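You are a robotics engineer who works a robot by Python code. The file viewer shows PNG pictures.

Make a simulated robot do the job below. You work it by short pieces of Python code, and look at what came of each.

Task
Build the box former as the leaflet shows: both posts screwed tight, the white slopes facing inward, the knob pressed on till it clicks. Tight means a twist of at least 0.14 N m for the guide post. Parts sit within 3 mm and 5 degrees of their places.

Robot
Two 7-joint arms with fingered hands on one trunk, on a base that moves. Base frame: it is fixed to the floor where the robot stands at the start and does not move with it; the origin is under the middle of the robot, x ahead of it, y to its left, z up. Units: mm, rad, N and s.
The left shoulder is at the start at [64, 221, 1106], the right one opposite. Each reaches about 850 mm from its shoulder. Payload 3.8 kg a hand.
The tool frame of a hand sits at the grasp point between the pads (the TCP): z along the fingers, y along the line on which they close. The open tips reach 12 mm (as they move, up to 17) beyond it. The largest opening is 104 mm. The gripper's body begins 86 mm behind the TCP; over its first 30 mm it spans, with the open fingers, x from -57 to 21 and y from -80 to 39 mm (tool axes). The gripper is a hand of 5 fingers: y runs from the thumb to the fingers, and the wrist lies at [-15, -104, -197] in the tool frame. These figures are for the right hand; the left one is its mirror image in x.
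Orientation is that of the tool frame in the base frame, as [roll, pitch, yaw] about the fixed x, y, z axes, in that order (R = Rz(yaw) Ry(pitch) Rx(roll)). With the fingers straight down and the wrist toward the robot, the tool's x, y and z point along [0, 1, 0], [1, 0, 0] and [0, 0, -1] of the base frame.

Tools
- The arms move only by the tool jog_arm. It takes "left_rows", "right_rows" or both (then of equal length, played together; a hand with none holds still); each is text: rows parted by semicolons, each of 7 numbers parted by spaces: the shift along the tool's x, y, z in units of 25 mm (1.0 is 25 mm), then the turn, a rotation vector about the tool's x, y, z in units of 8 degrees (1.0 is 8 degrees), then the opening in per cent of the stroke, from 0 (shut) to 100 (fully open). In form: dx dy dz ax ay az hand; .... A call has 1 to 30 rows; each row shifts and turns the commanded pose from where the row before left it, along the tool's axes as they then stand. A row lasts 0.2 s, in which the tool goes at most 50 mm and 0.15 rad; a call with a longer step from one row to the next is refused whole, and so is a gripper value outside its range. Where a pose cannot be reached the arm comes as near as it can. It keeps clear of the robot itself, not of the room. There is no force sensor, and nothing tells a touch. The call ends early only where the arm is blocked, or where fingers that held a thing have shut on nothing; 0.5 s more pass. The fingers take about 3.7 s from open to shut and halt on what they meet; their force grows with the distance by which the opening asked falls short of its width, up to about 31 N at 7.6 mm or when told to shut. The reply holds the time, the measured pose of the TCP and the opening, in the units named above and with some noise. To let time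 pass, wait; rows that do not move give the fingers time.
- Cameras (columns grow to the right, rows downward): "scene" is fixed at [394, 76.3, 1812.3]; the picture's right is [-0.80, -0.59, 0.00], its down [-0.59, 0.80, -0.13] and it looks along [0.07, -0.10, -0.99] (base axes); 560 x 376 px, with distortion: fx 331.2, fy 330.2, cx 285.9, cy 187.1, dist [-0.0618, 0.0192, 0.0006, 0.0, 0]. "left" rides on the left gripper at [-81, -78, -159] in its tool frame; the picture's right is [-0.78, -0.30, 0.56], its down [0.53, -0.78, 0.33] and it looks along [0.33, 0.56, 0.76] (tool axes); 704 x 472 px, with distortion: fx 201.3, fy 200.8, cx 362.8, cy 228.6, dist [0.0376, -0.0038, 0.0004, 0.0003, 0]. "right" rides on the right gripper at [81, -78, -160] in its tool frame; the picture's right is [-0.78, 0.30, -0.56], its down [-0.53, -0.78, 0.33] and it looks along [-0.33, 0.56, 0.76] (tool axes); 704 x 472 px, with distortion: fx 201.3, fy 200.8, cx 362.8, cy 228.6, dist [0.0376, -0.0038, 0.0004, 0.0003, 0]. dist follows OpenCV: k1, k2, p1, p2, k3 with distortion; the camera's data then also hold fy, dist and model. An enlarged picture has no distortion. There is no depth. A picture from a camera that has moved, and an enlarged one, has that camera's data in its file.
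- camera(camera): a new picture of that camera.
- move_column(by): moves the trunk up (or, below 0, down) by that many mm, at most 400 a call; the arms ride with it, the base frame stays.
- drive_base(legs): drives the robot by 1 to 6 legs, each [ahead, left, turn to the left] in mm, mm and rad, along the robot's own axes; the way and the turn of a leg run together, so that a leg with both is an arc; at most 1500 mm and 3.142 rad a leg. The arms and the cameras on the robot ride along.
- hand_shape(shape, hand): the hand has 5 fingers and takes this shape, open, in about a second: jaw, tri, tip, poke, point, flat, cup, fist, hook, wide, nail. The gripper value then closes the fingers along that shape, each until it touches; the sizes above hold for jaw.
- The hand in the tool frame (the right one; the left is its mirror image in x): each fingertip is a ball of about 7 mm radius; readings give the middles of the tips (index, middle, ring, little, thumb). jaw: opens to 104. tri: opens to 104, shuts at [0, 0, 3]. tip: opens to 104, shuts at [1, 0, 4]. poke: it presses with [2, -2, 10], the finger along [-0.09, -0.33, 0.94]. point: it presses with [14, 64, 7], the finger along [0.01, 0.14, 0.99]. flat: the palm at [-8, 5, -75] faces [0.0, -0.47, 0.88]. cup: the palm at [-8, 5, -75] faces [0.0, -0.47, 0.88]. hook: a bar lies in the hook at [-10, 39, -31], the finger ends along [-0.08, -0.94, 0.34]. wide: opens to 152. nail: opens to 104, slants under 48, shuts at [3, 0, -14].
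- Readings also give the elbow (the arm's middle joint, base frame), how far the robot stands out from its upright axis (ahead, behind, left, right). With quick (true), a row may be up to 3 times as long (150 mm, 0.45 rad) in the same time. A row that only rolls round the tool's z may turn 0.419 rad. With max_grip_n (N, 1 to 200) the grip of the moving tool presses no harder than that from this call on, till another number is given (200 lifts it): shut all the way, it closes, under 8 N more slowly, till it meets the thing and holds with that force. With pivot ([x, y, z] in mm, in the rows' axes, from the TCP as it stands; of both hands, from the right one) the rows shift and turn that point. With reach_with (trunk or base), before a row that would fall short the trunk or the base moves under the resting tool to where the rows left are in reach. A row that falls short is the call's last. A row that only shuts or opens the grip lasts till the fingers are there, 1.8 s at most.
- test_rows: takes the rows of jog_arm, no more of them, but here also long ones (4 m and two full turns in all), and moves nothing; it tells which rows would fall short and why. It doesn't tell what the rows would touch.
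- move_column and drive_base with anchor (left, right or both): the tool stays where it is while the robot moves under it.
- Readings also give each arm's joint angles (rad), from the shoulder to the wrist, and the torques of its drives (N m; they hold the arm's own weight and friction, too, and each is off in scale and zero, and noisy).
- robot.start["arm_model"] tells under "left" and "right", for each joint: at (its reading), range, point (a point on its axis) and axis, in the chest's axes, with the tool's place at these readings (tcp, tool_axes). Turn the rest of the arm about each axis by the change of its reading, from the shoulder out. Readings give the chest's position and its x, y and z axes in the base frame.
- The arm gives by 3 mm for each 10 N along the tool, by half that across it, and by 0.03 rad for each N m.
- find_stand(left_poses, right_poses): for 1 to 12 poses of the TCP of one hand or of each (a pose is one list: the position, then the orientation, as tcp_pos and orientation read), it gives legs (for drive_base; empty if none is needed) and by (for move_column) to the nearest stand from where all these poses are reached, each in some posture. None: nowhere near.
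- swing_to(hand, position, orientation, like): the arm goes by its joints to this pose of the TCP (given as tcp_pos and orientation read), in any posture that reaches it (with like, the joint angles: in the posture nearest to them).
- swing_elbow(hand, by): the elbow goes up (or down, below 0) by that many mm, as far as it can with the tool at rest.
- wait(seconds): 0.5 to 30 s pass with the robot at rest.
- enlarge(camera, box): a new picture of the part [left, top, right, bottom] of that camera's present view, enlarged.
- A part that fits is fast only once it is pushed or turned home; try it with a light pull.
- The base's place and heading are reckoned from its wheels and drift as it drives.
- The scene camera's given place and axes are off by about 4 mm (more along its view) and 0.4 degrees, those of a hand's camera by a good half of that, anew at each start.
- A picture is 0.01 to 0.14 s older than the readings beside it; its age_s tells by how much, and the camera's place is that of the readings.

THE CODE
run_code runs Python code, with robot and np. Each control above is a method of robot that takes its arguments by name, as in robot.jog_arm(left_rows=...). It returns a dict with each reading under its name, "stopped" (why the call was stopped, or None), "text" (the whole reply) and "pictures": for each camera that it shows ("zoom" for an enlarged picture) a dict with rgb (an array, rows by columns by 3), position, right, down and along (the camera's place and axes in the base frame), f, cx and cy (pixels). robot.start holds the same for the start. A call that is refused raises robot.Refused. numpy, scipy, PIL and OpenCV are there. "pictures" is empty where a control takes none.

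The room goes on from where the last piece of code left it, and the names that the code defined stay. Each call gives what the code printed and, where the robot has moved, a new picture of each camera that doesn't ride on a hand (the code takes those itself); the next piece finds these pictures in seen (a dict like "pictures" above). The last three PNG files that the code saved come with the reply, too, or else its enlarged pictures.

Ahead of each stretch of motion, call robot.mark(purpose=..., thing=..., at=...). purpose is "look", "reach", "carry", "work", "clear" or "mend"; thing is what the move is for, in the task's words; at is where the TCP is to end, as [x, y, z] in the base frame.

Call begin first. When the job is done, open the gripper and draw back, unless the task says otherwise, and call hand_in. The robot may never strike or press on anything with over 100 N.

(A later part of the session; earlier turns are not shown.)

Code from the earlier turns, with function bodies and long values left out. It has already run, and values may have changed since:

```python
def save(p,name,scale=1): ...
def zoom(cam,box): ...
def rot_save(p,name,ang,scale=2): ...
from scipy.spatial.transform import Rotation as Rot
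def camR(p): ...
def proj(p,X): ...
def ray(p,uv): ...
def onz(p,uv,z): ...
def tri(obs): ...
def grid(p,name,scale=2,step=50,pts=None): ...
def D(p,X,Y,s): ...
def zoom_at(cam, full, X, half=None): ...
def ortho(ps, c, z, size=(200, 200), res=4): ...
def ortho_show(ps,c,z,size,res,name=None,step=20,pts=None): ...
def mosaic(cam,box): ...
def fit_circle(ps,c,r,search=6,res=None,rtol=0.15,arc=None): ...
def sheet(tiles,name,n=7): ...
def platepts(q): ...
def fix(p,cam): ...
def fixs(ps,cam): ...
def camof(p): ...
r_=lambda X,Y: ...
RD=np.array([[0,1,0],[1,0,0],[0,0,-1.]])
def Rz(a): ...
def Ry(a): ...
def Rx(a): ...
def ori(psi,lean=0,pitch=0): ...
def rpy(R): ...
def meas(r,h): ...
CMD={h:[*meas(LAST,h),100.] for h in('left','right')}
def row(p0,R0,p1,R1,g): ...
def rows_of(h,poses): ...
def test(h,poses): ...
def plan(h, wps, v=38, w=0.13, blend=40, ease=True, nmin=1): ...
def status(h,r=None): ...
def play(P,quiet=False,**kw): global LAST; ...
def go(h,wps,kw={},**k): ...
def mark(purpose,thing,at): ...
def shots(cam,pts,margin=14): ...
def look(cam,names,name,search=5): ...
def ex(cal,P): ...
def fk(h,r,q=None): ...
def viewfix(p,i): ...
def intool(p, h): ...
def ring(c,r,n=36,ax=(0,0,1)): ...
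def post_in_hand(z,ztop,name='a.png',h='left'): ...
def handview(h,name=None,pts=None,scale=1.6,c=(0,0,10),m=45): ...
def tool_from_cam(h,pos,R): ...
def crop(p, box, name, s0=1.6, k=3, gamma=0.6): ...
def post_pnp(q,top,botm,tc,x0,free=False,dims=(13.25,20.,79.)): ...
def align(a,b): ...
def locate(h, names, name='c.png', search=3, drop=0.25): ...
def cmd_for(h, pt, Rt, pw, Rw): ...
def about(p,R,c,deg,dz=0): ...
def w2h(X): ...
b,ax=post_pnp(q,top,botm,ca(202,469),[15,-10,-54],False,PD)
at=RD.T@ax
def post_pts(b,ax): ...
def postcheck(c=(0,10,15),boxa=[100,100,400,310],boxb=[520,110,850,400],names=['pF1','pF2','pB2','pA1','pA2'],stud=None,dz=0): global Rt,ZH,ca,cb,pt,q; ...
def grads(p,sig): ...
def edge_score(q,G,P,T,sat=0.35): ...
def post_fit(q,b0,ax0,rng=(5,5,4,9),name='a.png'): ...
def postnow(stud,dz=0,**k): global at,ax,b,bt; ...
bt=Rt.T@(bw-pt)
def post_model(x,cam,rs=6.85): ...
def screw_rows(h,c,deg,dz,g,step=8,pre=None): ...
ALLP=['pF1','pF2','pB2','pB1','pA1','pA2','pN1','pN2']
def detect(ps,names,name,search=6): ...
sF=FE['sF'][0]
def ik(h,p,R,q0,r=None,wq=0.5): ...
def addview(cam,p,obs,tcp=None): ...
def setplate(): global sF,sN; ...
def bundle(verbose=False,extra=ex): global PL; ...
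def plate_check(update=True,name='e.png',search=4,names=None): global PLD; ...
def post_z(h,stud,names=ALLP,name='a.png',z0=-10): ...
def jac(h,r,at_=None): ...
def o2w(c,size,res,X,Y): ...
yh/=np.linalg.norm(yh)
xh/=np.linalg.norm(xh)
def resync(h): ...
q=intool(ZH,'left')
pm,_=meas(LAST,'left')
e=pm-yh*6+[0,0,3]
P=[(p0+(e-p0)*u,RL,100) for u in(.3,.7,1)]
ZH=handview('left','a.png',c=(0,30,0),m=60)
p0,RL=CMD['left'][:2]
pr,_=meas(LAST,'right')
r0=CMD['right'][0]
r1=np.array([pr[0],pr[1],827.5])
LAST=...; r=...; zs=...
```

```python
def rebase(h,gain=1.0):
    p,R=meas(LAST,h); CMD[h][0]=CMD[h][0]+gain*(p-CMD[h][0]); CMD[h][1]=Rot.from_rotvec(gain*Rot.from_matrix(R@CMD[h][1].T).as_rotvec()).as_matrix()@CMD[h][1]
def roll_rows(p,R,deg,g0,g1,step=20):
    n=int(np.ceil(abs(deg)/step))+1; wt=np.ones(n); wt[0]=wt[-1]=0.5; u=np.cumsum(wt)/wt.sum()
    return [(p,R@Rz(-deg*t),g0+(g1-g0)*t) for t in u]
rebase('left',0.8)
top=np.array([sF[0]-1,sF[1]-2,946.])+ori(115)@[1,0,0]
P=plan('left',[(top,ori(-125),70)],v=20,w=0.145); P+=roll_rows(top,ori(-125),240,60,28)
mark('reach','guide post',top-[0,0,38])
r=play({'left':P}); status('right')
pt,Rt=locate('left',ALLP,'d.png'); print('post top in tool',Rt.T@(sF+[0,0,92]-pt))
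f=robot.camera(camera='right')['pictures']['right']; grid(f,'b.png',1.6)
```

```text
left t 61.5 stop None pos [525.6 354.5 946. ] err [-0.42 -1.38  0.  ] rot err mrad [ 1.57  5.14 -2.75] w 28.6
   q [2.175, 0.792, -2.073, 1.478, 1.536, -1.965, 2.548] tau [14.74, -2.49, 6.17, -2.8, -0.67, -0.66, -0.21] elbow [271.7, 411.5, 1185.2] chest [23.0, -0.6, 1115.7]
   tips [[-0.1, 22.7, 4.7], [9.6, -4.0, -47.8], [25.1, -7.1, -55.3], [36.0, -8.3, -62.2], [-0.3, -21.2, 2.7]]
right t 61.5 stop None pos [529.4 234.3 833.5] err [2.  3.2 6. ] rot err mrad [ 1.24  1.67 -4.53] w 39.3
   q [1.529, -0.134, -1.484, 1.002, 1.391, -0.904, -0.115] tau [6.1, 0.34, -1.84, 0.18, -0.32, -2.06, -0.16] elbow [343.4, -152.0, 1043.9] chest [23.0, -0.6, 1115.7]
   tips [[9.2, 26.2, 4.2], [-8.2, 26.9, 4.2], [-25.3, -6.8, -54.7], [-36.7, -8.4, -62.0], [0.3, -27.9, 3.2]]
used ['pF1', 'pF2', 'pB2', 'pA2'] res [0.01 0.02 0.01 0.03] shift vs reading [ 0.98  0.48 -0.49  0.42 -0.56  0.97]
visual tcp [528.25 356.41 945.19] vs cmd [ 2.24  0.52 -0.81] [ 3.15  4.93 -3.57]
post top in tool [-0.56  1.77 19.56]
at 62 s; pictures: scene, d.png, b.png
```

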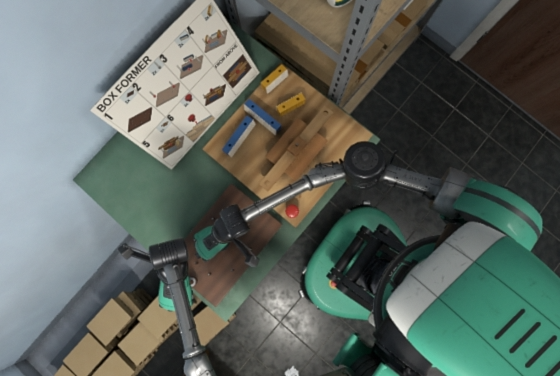

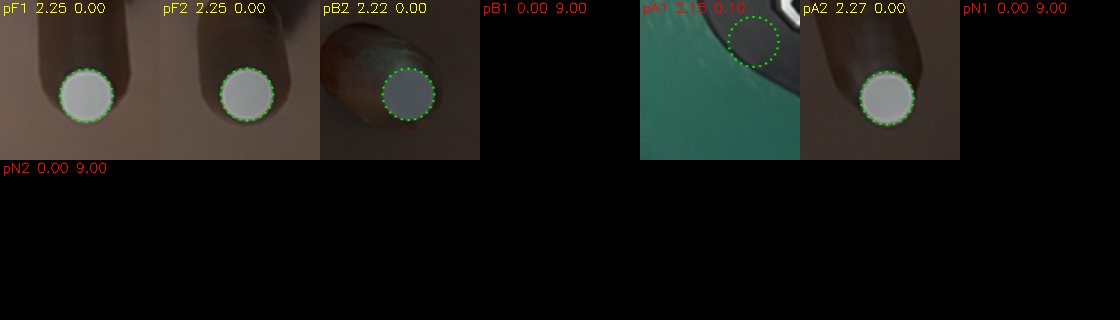

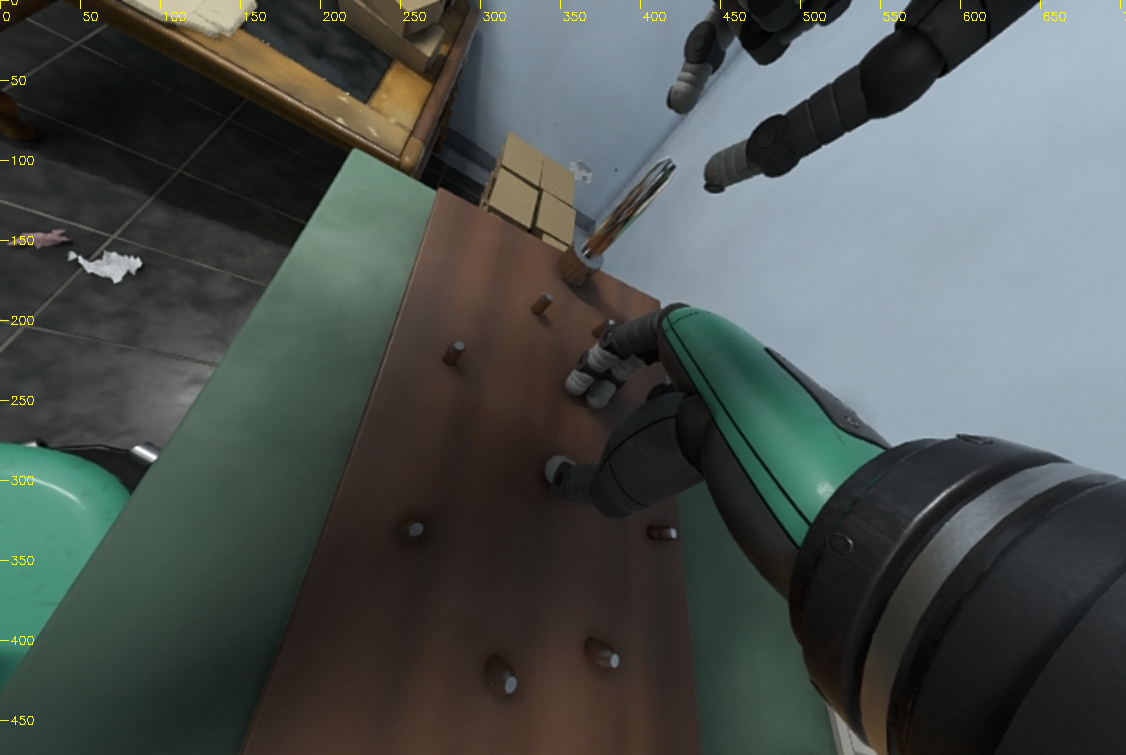

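```python
g0=top+[-0.4,1.3,-36.5]; Rg=ori(115)
mark('reach','guide post',g0)
r=play({'left':[(top+(g0-top)*u,Rg,g) for u,g in((.25,27),(.65,24),(.92,21),(1,18))]+[(g0,Rg,0)]},max_grip_n=15)
ZH=handview('left','b.png',c=(0,0,20),m=45)
f,zs=shots('right',[sF+[0,0,85]],margin=35); grid(zs[0],'c.png',1.6)
```

```text
left t 63.5 stop None pos [526.2 356.2 909.2] err [ 0.58 -0.98 -0.3 ] rot err mrad [ 3.39  5.98 -2.75] w 14.6
   q [2.138, 0.791, -2.115, 1.489, 1.529, -1.894, 2.58] tau [15.07, -2.91, 6.23, -3.15, -0.97, -0.88, -0.11] elbow [273.7, 411.3, 1172.7] chest [22.5, -0.3, 1112.7]
   tips [[-0.5, 10.4, 2.9], [8.0, -4.0, -54.0], [24.8, -8.5, -61.6], [36.8, -8.6, -67.6], [-1.2, -12.7, 2.2]]
at 63 s; pictures: scene, b.png, c.png
```

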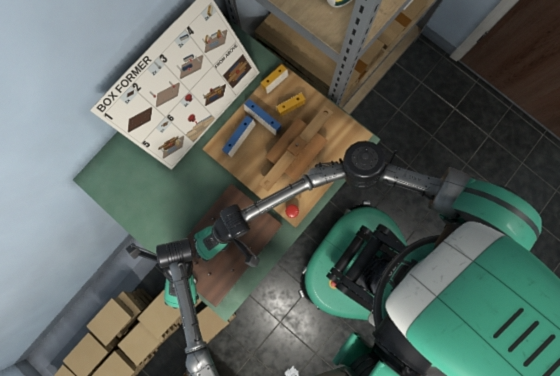

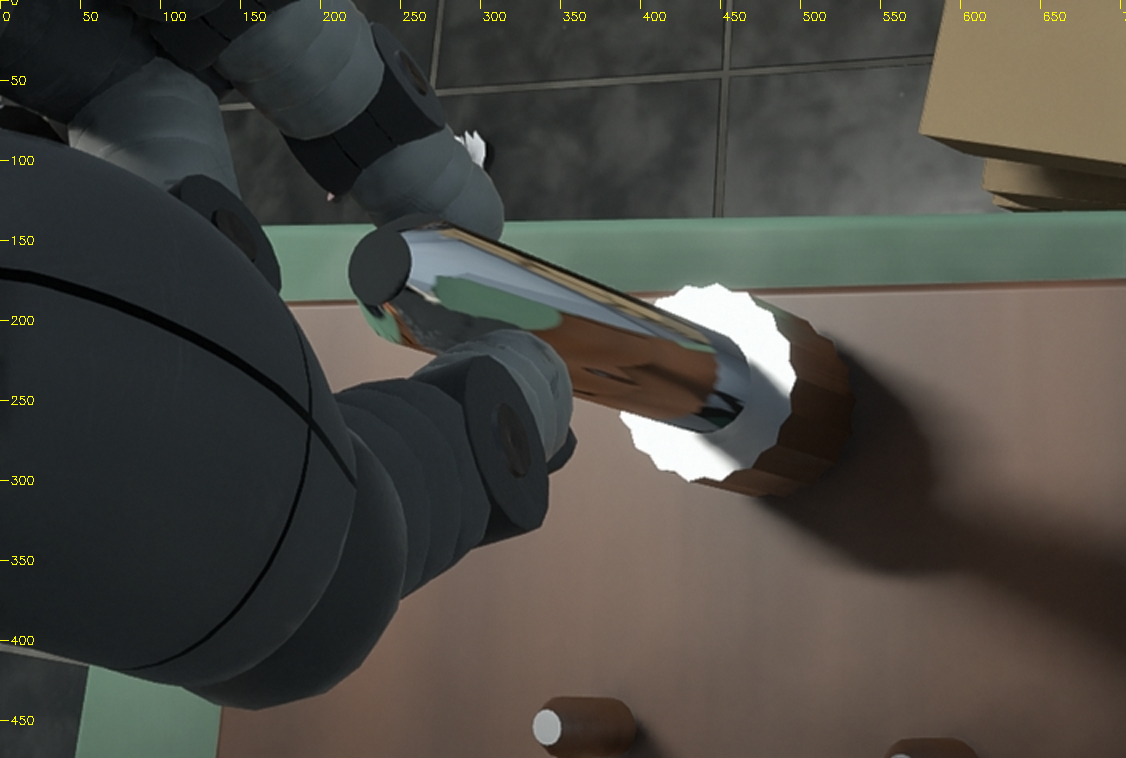

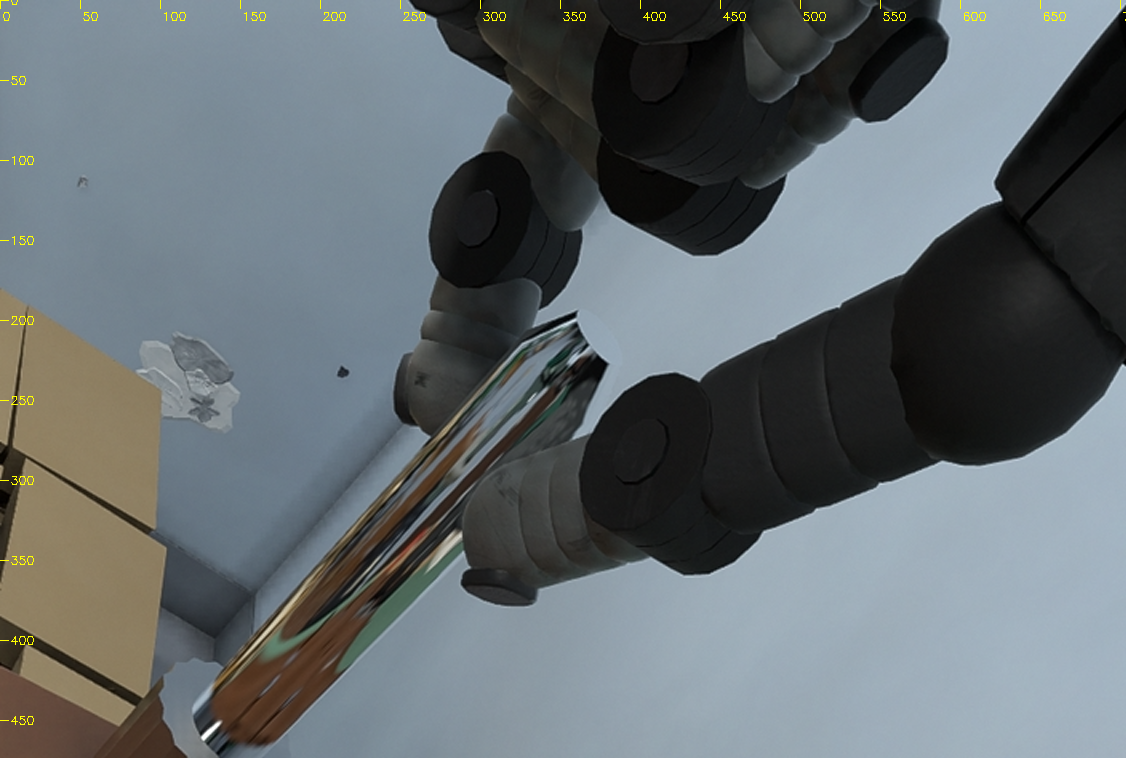

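```python
def post_state(name='b.png',zb=85):
    global ZH,q,b,ax
    ZH=handview('left',c=(0,0,25),m=42); q=intool(ZH,'left')
    b,ax=post_fit(q,np.array([0,0,-zb]),np.array([0,0,1.]),rng=(6,6,4,5),name=name)
    print('bottom in tool',RD.T@b,'at grip',RD.T@(b+ax*(-3.5-b[2])/ax[2]),'tilt',np.degrees(RD.T@ax)[:2])
post_state()
cF=g0+Rg@[-0.4,0,0]
P=screw_rows('left',cF,-130,-0.5,0,step=8.4)
mark('work','guide post',P[-1][0])
r=play({'left':P}); post_state(); post_z('right',sF)
```

```text
score 1.65799794958506 phase 19.753100738982468
bottom in tool [-0.89 -0.18 84.2 ] at grip [-1.28 -0.36  3.5 ] tilt [-0.28 -0.13]
left t 67.4 stop None pos [526.9 358.  910.9] err [0.82 0.26 1.9 ] rot err mrad [ 1.78 -1.09  4.  ] w 12.5
   q [2.218, 1.463, -2.056, 1.906, 1.475, -0.895, 0.22] tau [10.25, -4.64, 8.81, 1.07, 0.44, 1.24, -0.09] elbow [118.2, 509.5, 1117.2] chest [22.7, -0.0, 1112.9]
   tips [[-1.9, 11.9, 4.2], [8.1, -1.9, -58.1], [24.9, -4.1, -66.2], [37.0, -6.3, -71.4], [-0.1, -12.7, 2.1]]
score 1.269756571831046 phase 2.240428408530369
bottom in tool [-0.25  1.91 85.9 ] at grip [-0.74  1.5   3.5 ] tilt [-0.34 -0.29]
used ['pF1', 'pF2', 'pB1', 'pA1', 'pA2', 'pN1', 'pN2'] res [0.01 0.03 0.03 0.03 0.03 0.01 0.  ] shift vs reading [ 0.53 -0.7   0.14  0.29  0.46 -0.02]
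visual tcp [527.8  234.41 834.31] vs cmd [0.4  3.31 6.81] [ 5.48  3.08 -3.2 ]
score 1.1156049654609073 phase 13.73842272359052
DEPTH on axis [-0.01  0.01 -9.94] tilt [-0.49 -0.38] view az -121.2730643779341
at 67 s; pictures: scene, b.png, a.png
```

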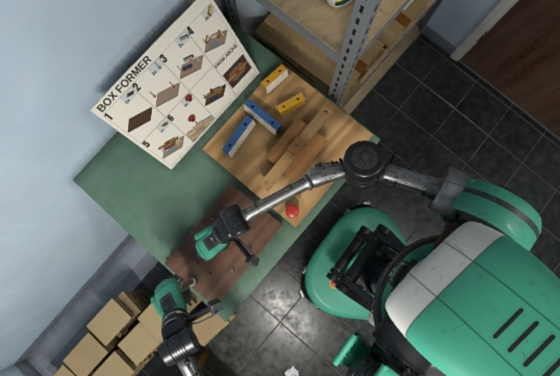

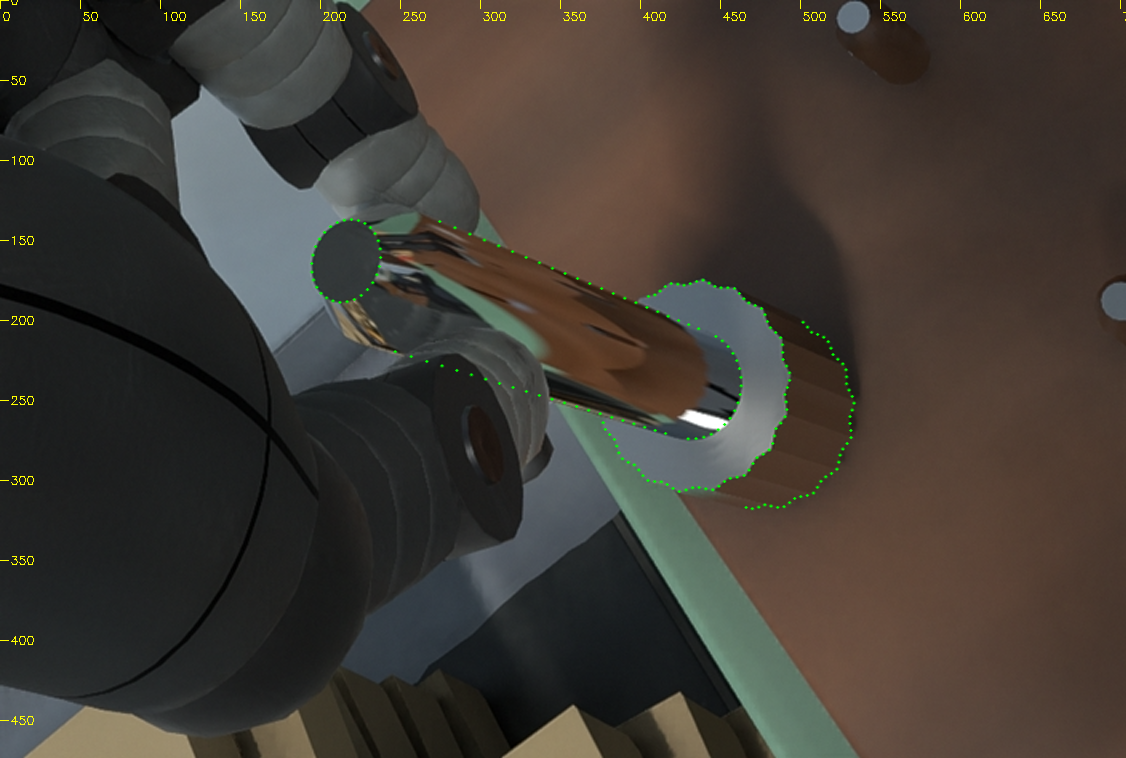

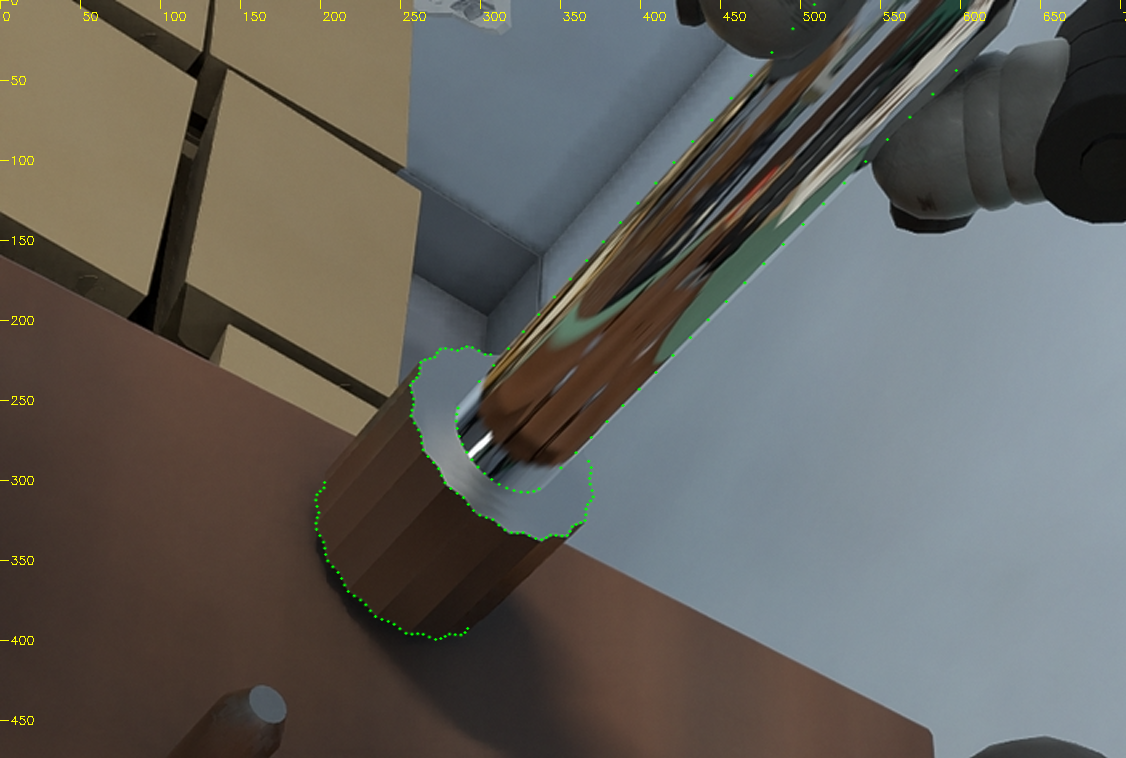

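```python
P=screw_rows('left',cF,-150,-0.3,0,step=8.4)
print(test('left',P[1::2]+[P[-1]]).split('\n')[0])
mark('work','guide post',P[-1][0])
r=play({'left':P}); post_state(); post_z('right',sF)
```

```text
every row is in reach
left t 71.8 stop None pos [527.6 354.8 908.8] err [ 1.52 -2.17  0.1 ] rot err mrad [-3.44  9.01 -2.01] w 12.5
   q [1.99, 0.648, -2.11, 0.841, 2.225, -2.018, -2.738] tau [18.89, -1.35, 4.87, -5.41, -0.74, -2.14, 0.04] elbow [307.7, 376.6, 1147.8] chest [22.8, -0.4, 1112.5]
   tips [[-1.5, 11.2, 2.9], [8.1, -1.9, -58.1], [24.9, -4.1, -66.2], [37.0, -6.3, -71.4], [-1.5, -13.4, 1.6]]
score 1.3582794216163685 phase 7.5376683352128175
bottom in tool [-0.28 -0.41 85.75] at grip [-0.87 -0.09  3.5 ] tilt [-0.41  0.22]
used ['pF1', 'pF2', 'pB1', 'pA1', 'pA2', 'pN1', 'pN2'] res [0.01 0.02 0.02 0.02 0.01 0.02 0.01] shift vs reading [ 0.46 -0.99  0.15  0.6  -0.38  0.08]
visual tcp [527.5  233.94 834.15] vs cmd [0.1  2.84 6.65] [ 1.17  3.83 -1.58]
score 1.1186947693957388 phase 8.429566882552233
DEPTH on axis [  0.03  -0.02 -10.47] tilt [-0.49 -0.32] view az -121.31972361060298
at 72 s; pictures: scene, b.png, a.png
```

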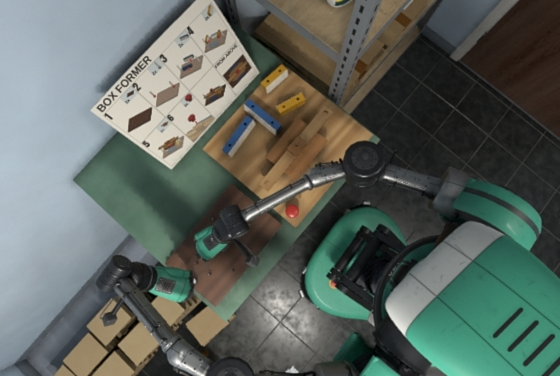

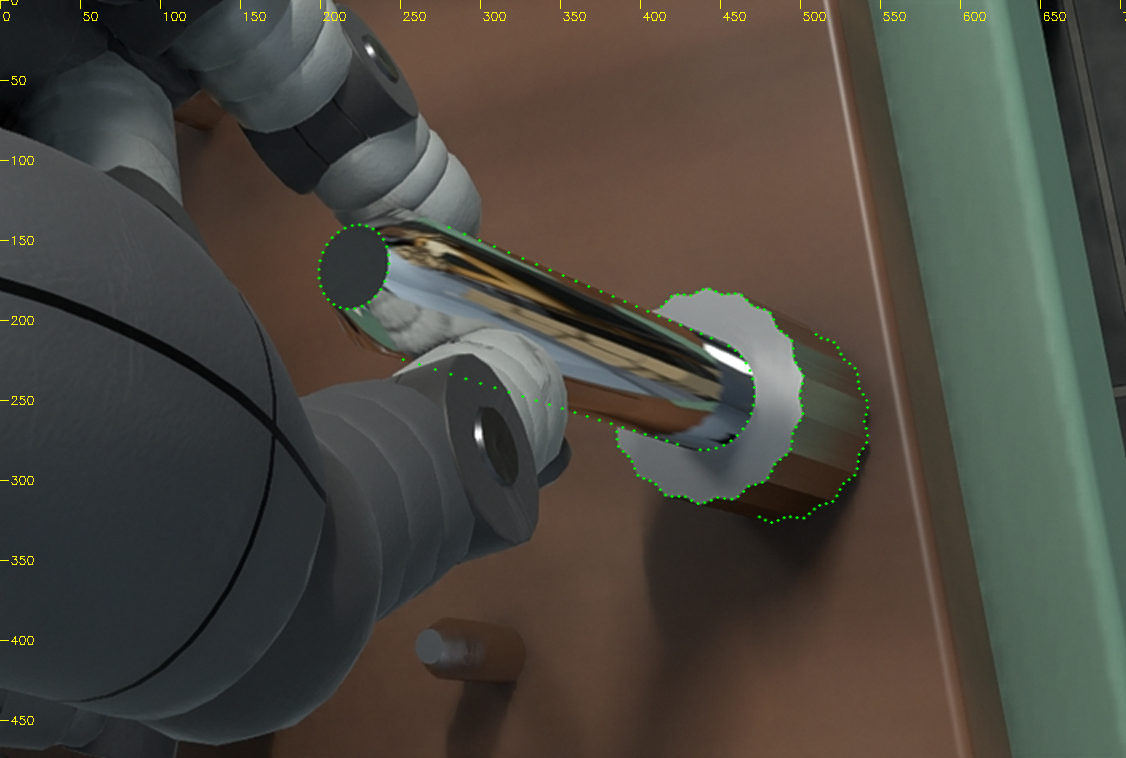

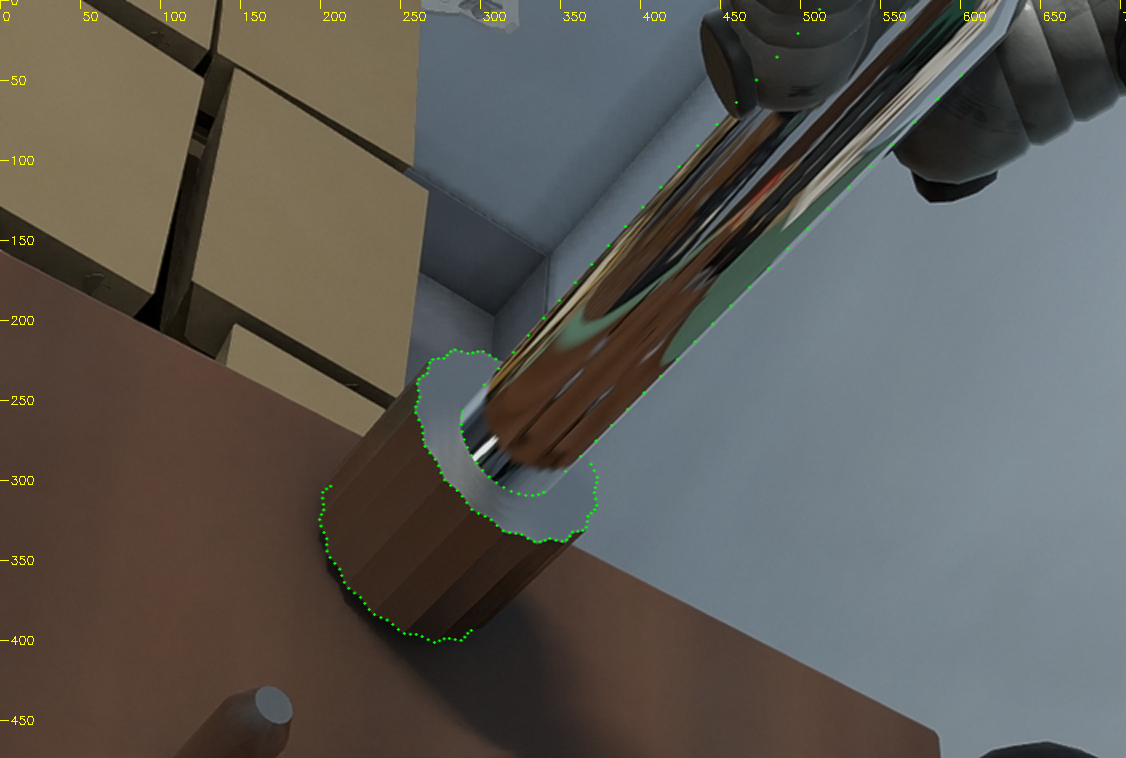

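```python
def regrip(deg,grip_n):
    p,R=CMD['left'][:2]
    P=[(p,R,27)]; Q=roll_rows(p,R,deg,0,0,step=16); n=len(Q)
    P+=[(a,b_,min(36,27+4*(i+1),24+4*(n-1-i))) for i,(a,b_,_) in enumerate(Q)]
    P+=[(p,Q[-1][1],0)]
    return play({'left':P},max_grip_n=grip_n)
mark('work','guide post',CMD['left'][0])
r=regrip(285,200); post_state(); post_z('right',sF)
if not r['stopped']:
    cF=CMD['left'][0]+CMD['left'][1]@[-0.5,0,0]
    P=screw_rows('left',cF,-150,-0.5,0,step=8.4)
    r=play({'left':P}); post_state(); post_z('right',sF)
```

```text
left t 77.7 stop None pos [528.3 355.5 911.1] err [ 2.22 -1.47  2.4 ] rot err mrad [ 4.61 -0.8  -0.  ] w 16.1
   q [2.07, 0.792, -2.019, 1.438, 1.515, -1.958, 2.635] tau [14.48, -1.82, 5.81, -1.78, -0.35, -1.28, -0.15] elbow [282.8, 407.0, 1163.9] chest [22.5, -0.5, 1112.7]
   tips [[-1.7, 10.7, 2.2], [8.4, -4.0, -56.5], [24.9, -5.5, -64.1], [36.1, -5.7, -68.8], [0.0, -11.8, 1.5]]
score 1.6175947677944862 phase 0.4862186581500305
bottom in tool [ 0.74  0.39 87.56] at grip [0.03 0.14 3.5 ] tilt [-0.48 -0.17]
used ['pF1', 'pF2', 'pB1', 'pA1', 'pA2', 'pN1', 'pN2'] res [0.   0.02 0.02 0.03 0.02 0.01 0.02] shift vs reading [ 0.87 -0.13 -0.83  0.8   0.57  0.03]
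visual tcp [527.92 233.73 834.16] vs cmd [0.52 2.63 6.66] [ 1.92  1.14 -2.23]
score 1.1127300012245667 phase 7.331728252374765
DEPTH on axis [ -0.     0.   -10.48] tilt [-0.5  -0.34] view az -121.27611539344478
left t 82.1 stop None pos [528.6 355.8 910.9] err [ 1.83 -1.85  2.7 ] rot err mrad [-0.07  1.88  2.8 ] w 14.3
   q [2.175, 1.433, -2.026, 1.794, 1.754, -0.888, -0.223] tau [9.31, -4.59, 7.98, -0.14, 0.29, 0.68, -0.2] elbow [127.5, 505.3, 1122.6] chest [21.3, -0.8, 1116.1]
   tips [[-0.9, 11.5, 1.9], [9.0, -2.8, -58.5], [25.1, -5.2, -66.3], [36.2, -4.5, -71.1], [-0.5, -10.2, 0.7]]
score 1.2134350551289501 phase 6.433195236916198
bottom in tool [ 0.6   1.5  88.04] at grip [-0.24  0.87  3.5 ] tilt [-0.57 -0.43]
used ['pF1', 'pF2', 'pB1', 'pA1', 'pA2', 'pN1', 'pN2'] res [0.01 0.01 0.02 0.03 0.02 0.01 0.01] shift vs reading [ 0.86 -0.2  -0.79  0.91  0.62 -0.33]
visual tcp [527.61 233.68 834.33] vs cmd [0.21 2.58 6.83] [ 2.5   3.15 -5.05]
score 1.0861841110942325 phase 2.977428936309723
DEPTH on axis [  0.03  -0.02 -10.96] tilt [-0.59 -0.35] view az -121.34041018443484
at 82 s; pictures: scene, b.png, a.png
```

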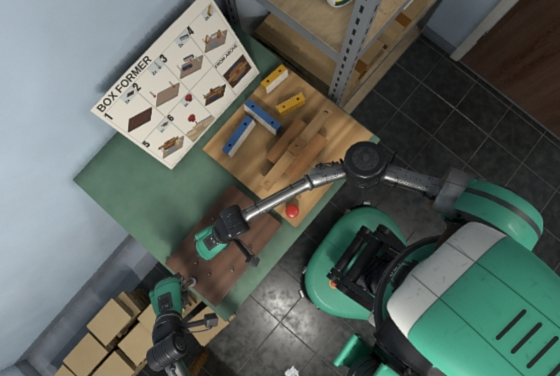

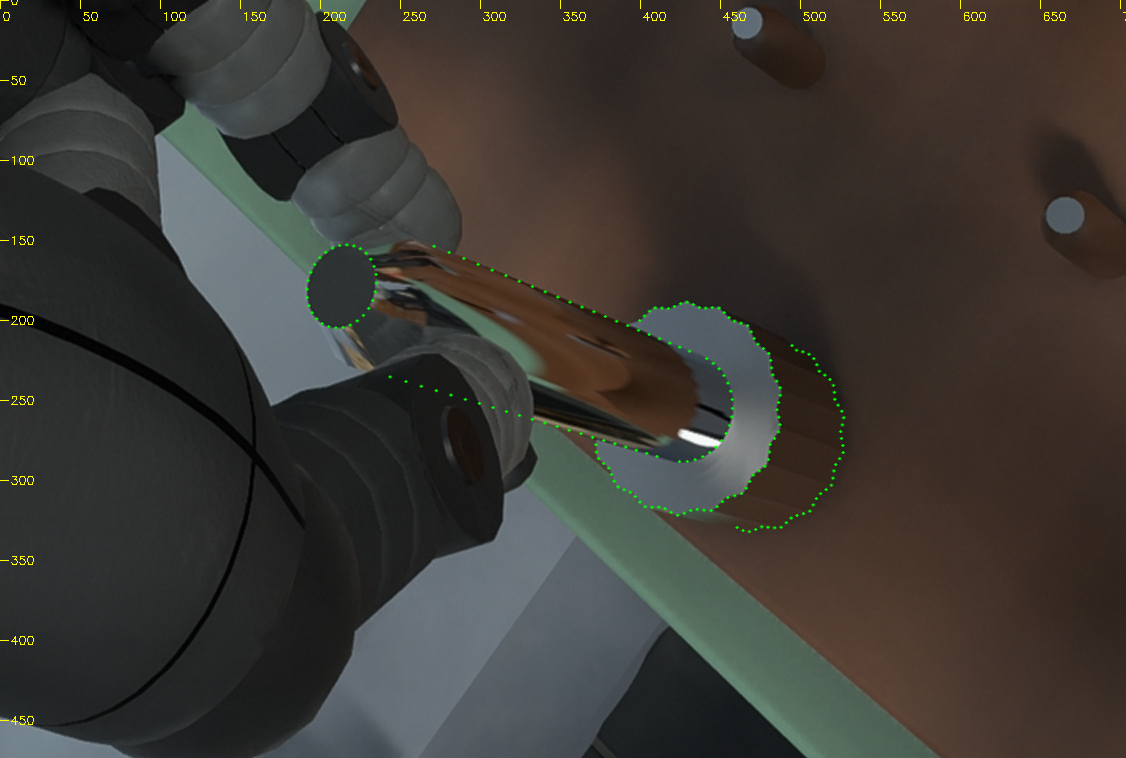

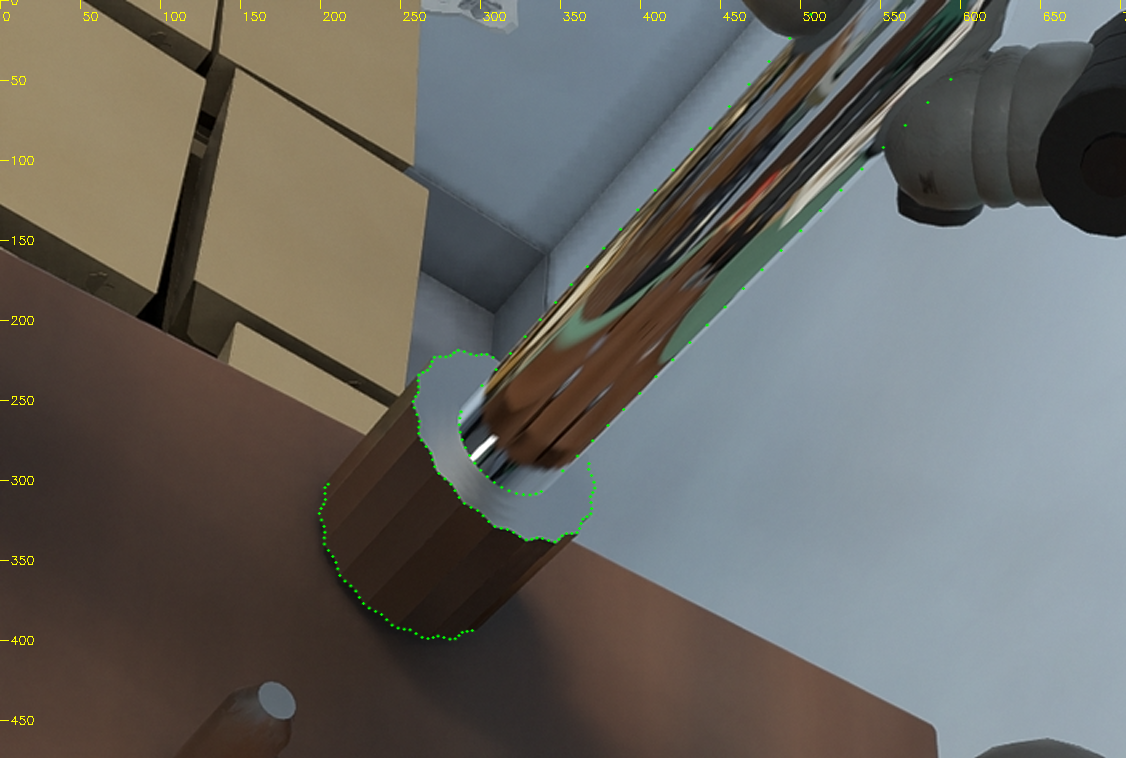

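```python
def turn(deg,stud,dz=0):
    P=screw_rows('left',cF,-deg,dz,0,step=8.4); r=play({'left':P}); post_state(); post_z('right',stud); return r
r=turn(50,sF)
```

```text
left t 83.8 stop None pos [528.6 355.6 910.7] err [ 1.59 -1.7   2.5 ] rot err mrad [-7.65 -0.35  4.47] w 14.2
   q [2.037, 1.178, -1.953, 1.346, 2.342, -1.304, -1.372] tau [11.86, -3.92, 7.12, -1.02, 0.89, -0.25, -0.01] elbow [199.6, 481.2, 1131.9] chest [21.7, 0.6, 1113.8]
   tips [[-1.3, 11.4, 2.3], [9.0, -2.8, -58.5], [25.1, -5.2, -66.3], [36.2, -4.5, -71.1], [-0.3, -11.6, 0.7]]
score 1.1888814442459261 phase 3.943846264919662
bottom in tool [ 0.98  0.95 88.35] at grip [0.3  0.96 3.5 ] tilt [-0.46  0.01]
used ['pF1', 'pF2', 'pB1', 'pA1', 'pA2', 'pN1', 'pN2'] res [0.01 0.   0.03 0.02 0.01 0.02 0.02] shift vs reading [ 1.42 -0.32 -0.57  0.3  -0.28 -0.35]
visual tcp [527.68 233.71 833.97] vs cmd [0.28 2.61 6.47] [ 2.46  4.25 -3.49]
score 1.0975505381142692 phase 10.67125995250064
DEPTH on axis [  0.01  -0.01 -11.14] tilt [-0.47 -0.42] view az -121.23685124258934
at 84 s; pictures: scene, b.png, a.png
```

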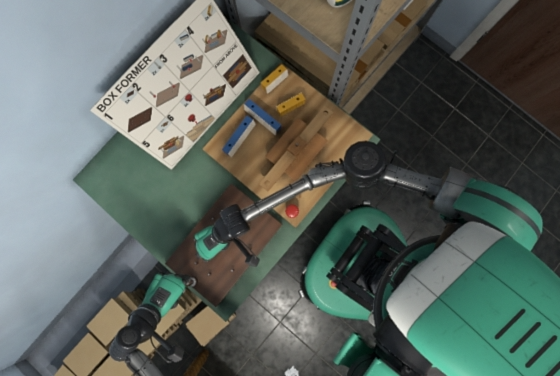

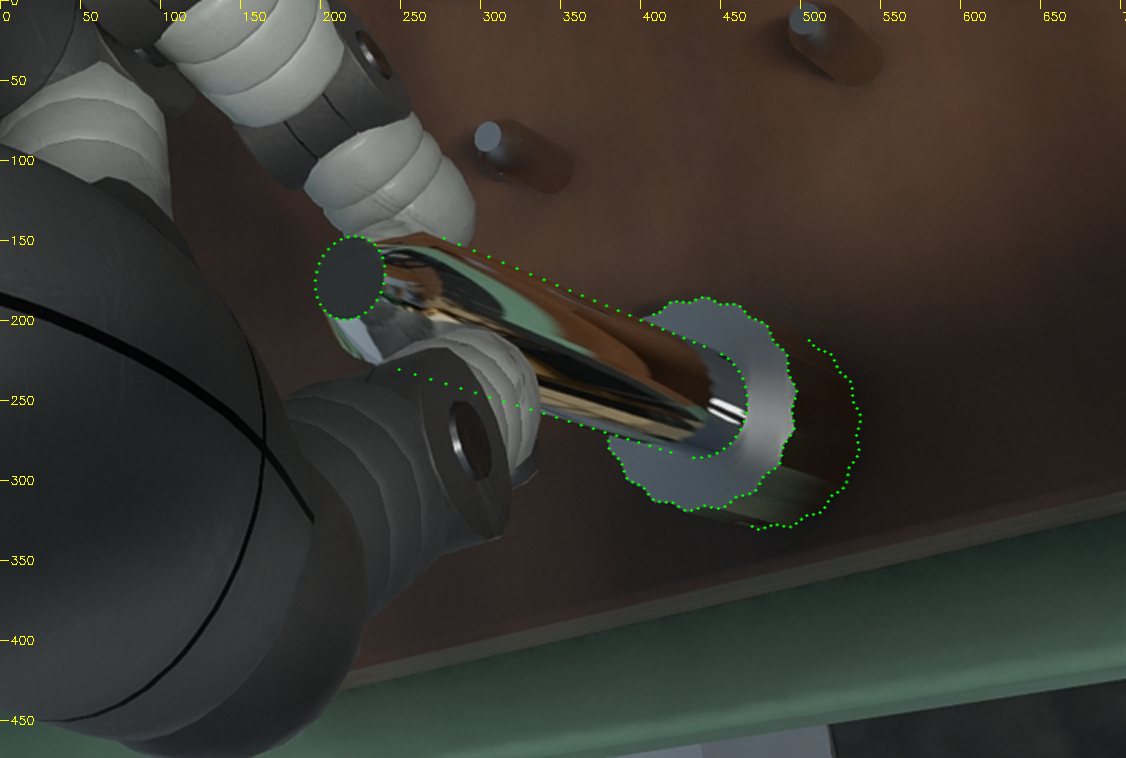

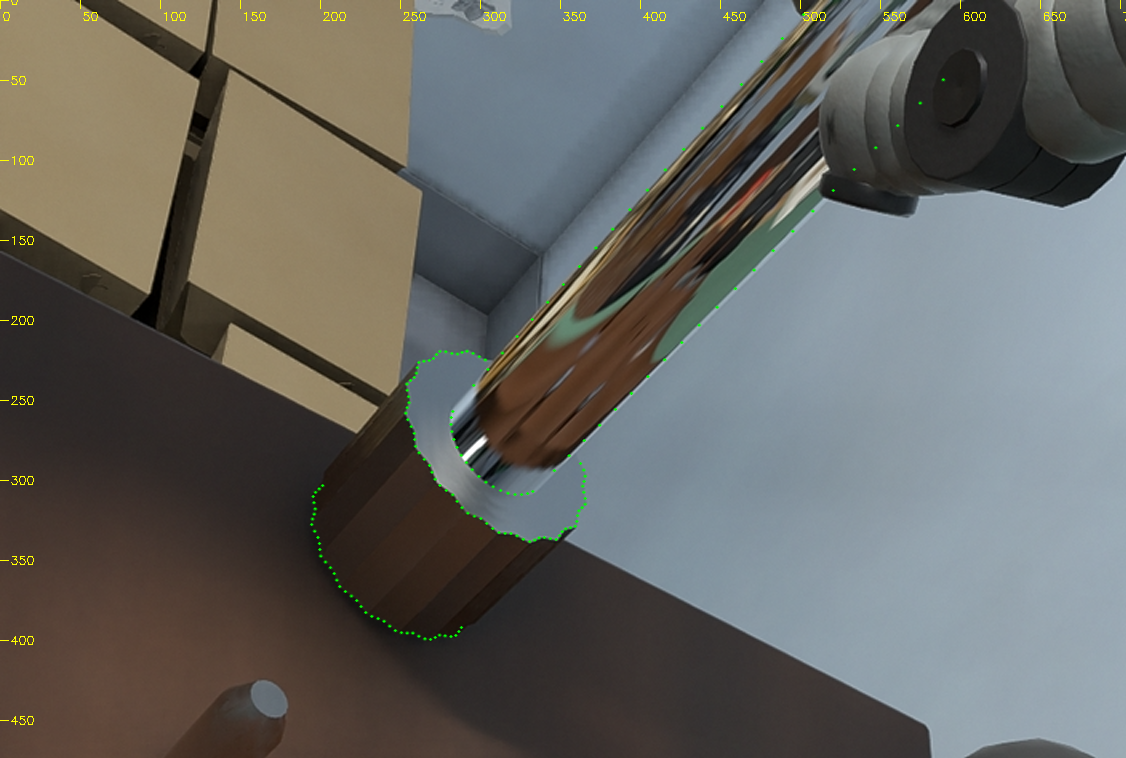

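```python
r=turn(85,sF)
```

```text
left t 86.7 stop None pos [527.5 355.6 910.7] err [ 0.85 -1.13  2.5 ] rot err mrad [-2.87  2.95  3.99] w 13.6
   q [1.997, 0.653, -2.115, 0.846, 2.229, -2.011, -2.733] tau [16.27, -2.24, 4.5, -2.35, 0.61, -0.93, -0.1] elbow [308.4, 379.9, 1147.2] chest [22.6, 0.7, 1112.3]
   tips [[-1.6, 9.7, 1.6], [9.0, -2.8, -58.5], [25.1, -5.2, -66.3], [36.2, -4.5, -71.1], [-0.3, -11.6, 0.7]]
score 1.297755382864933 phase 12.63581544488329
bottom in tool [ 0.97  0.66 88.14] at grip [0.6  0.55 3.5 ] tilt [-0.25 -0.08]
used ['pF1', 'pF2', 'pB1', 'pA1', 'pA2', 'pN1', 'pN2'] res [0.02 0.03 0.03 0.02 0.02 0.01 0.01] shift vs reading [ 1.42 -0.36 -0.52  0.15  0.05 -0.27]
visual tcp [527.54 233.89 834.14] vs cmd [0.14 2.79 6.64] [2.07 1.33 0.07]
score 1.132409947432466 phase 14.95856770582909
DEPTH on axis [  0.02  -0.01 -11.43] tilt [-0.56 -0.38] view az -121.33209932554445
at 87 s; pictures: scene, b.png, a.png
```

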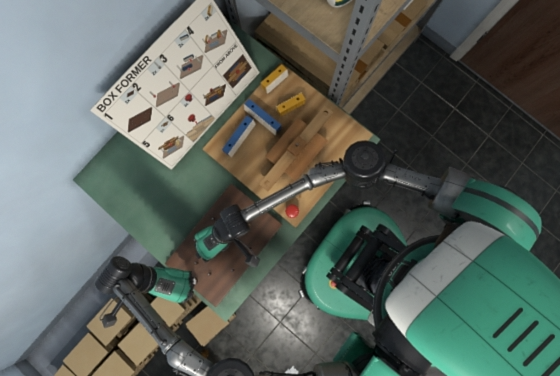

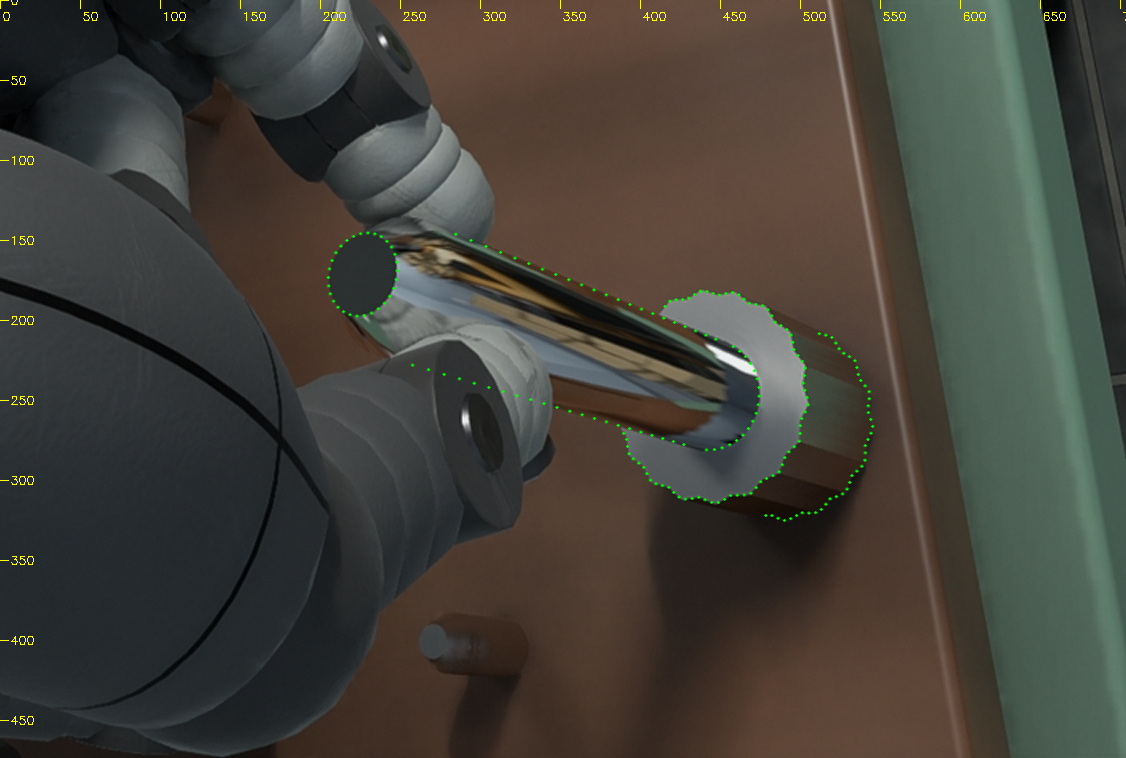

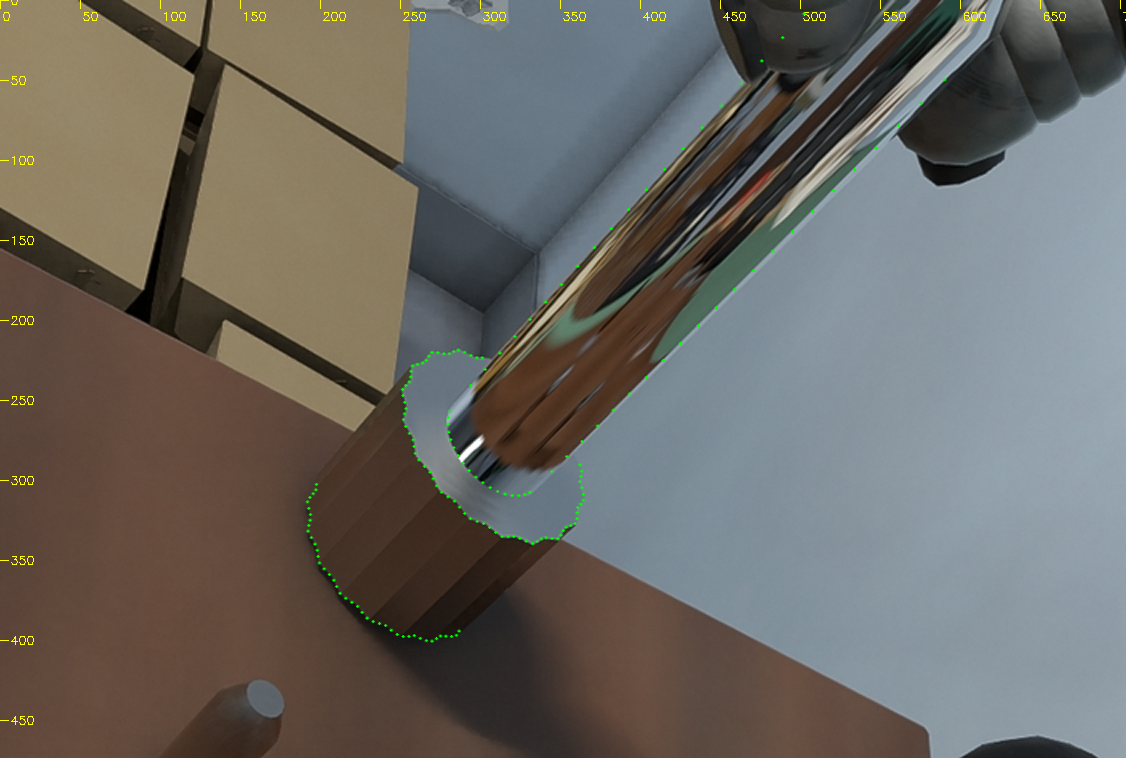

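```python
def regrip(deg,grip_n,d=(0,0,0)):
    p,R=CMD['left'][:2]
    P=[(p,R,27)]; Q=roll_rows(p,R,deg-4,0,0,step=16); n=len(Q)
    P+=[(a,b_,min(36,27+4*(i+1),27+4*(n-1-i))) for i,(a,b_,_) in enumerate(Q)]
    R2=R@Rz(-deg); P+=[(p+d,R2,23),(p+d,R2,0)]
    return play({'left':P},max_grip_n=grip_n)
r=regrip(285,200,np.array([-0.5,0,-2])); post_state(); post_z('right',sF)
if not r['stopped']:
    cF=CMD['left'][0]+CMD['left'][1]@[-0.5,0,0]
    r=turn(90,sF)
```

```text
left t 93.3 stop None pos [525.8 355.3 910.1] err [-0.35 -1.43  3.9 ] rot err mrad [ 1.38  0.8  -0.01] w 12.0
   q [2.072, 0.791, -2.026, 1.443, 1.524, -1.953, 2.641] tau [15.39, -2.46, 6.17, -2.69, -1.0, -0.45, -0.12] elbow [282.6, 410.0, 1162.0] chest [22.2, 0.4, 1112.6]
   tips [[-0.3, 10.8, 2.7], [9.1, -2.7, -53.9], [24.5, -7.0, -62.1], [37.2, -5.7, -67.1], [-0.1, -10.7, 1.1]]
score 1.6157868951581011 phase 8.347677701299627
bottom in tool [-1.26  1.3  86.13] at grip [-1.88  0.8   3.5 ] tilt [-0.43 -0.34]
used ['pF1', 'pF2', 'pB1', 'pA1', 'pA2', 'pN1', 'pN2'] res [0.02 0.01 0.02 0.01 0.02 0.01 0.01] shift vs reading [ 1.44 -0.3  -0.56  0.3  -0.26 -0.23]
visual tcp [527.7  233.47 834.29] vs cmd [0.3  2.37 6.79] [ 0.86  3.38 -2.38]
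score 1.1060710302061354 phase 14.414085003115707
DEPTH on axis [  0.03  -0.02 -11.43] tilt [-0.45 -0.38] view az -121.24588128098317
left t 96.2 stop None pos [526.4 358.1 908.2] err [0.07 0.68 2.  ] rot err mrad [ 6.14  5.37 -4.39] w 11.6
   q [2.238, 1.318, -2.094, 2.021, 1.026, -1.267, 1.316] tau [10.93, -5.35, 8.82, -0.38, -1.28, 2.24, 0.11] elbow [157.6, 496.9, 1135.1] chest [22.4, 0.7, 1111.9]
   tips [[-0.3, 10.8, 2.7], [7.7, -1.8, -58.9], [24.8, -4.3, -65.3], [36.8, -5.7, -71.1], [-0.1, -10.7, 1.1]]
score 1.3596656313789577 phase 10.369120922209612
bottom in tool [-1.81  1.43 86.49] at grip [-1.92  0.73  3.5 ] tilt [-0.08 -0.48]
used ['pF1', 'pF2', 'pB1', 'pA1', 'pA2', 'pN1', 'pN2'] res [0.02 0.02 0.02 0.04 0.02 0.01 0.01] shift vs reading [ 1.11  0.25 -0.07  1.03  0.62  0.08]
visual tcp [527.95 233.83 834.07] vs cmd [0.55 2.73 6.57] [-0.41 -0.48 -2.82]
score 1.0372838394659833 phase 6.733261887106359
DEPTH on axis [  0.06  -0.04 -12.11] tilt [0.16 0.72] view az -121.4388307002493
at 96 s; pictures: scene, b.png, a.png
```

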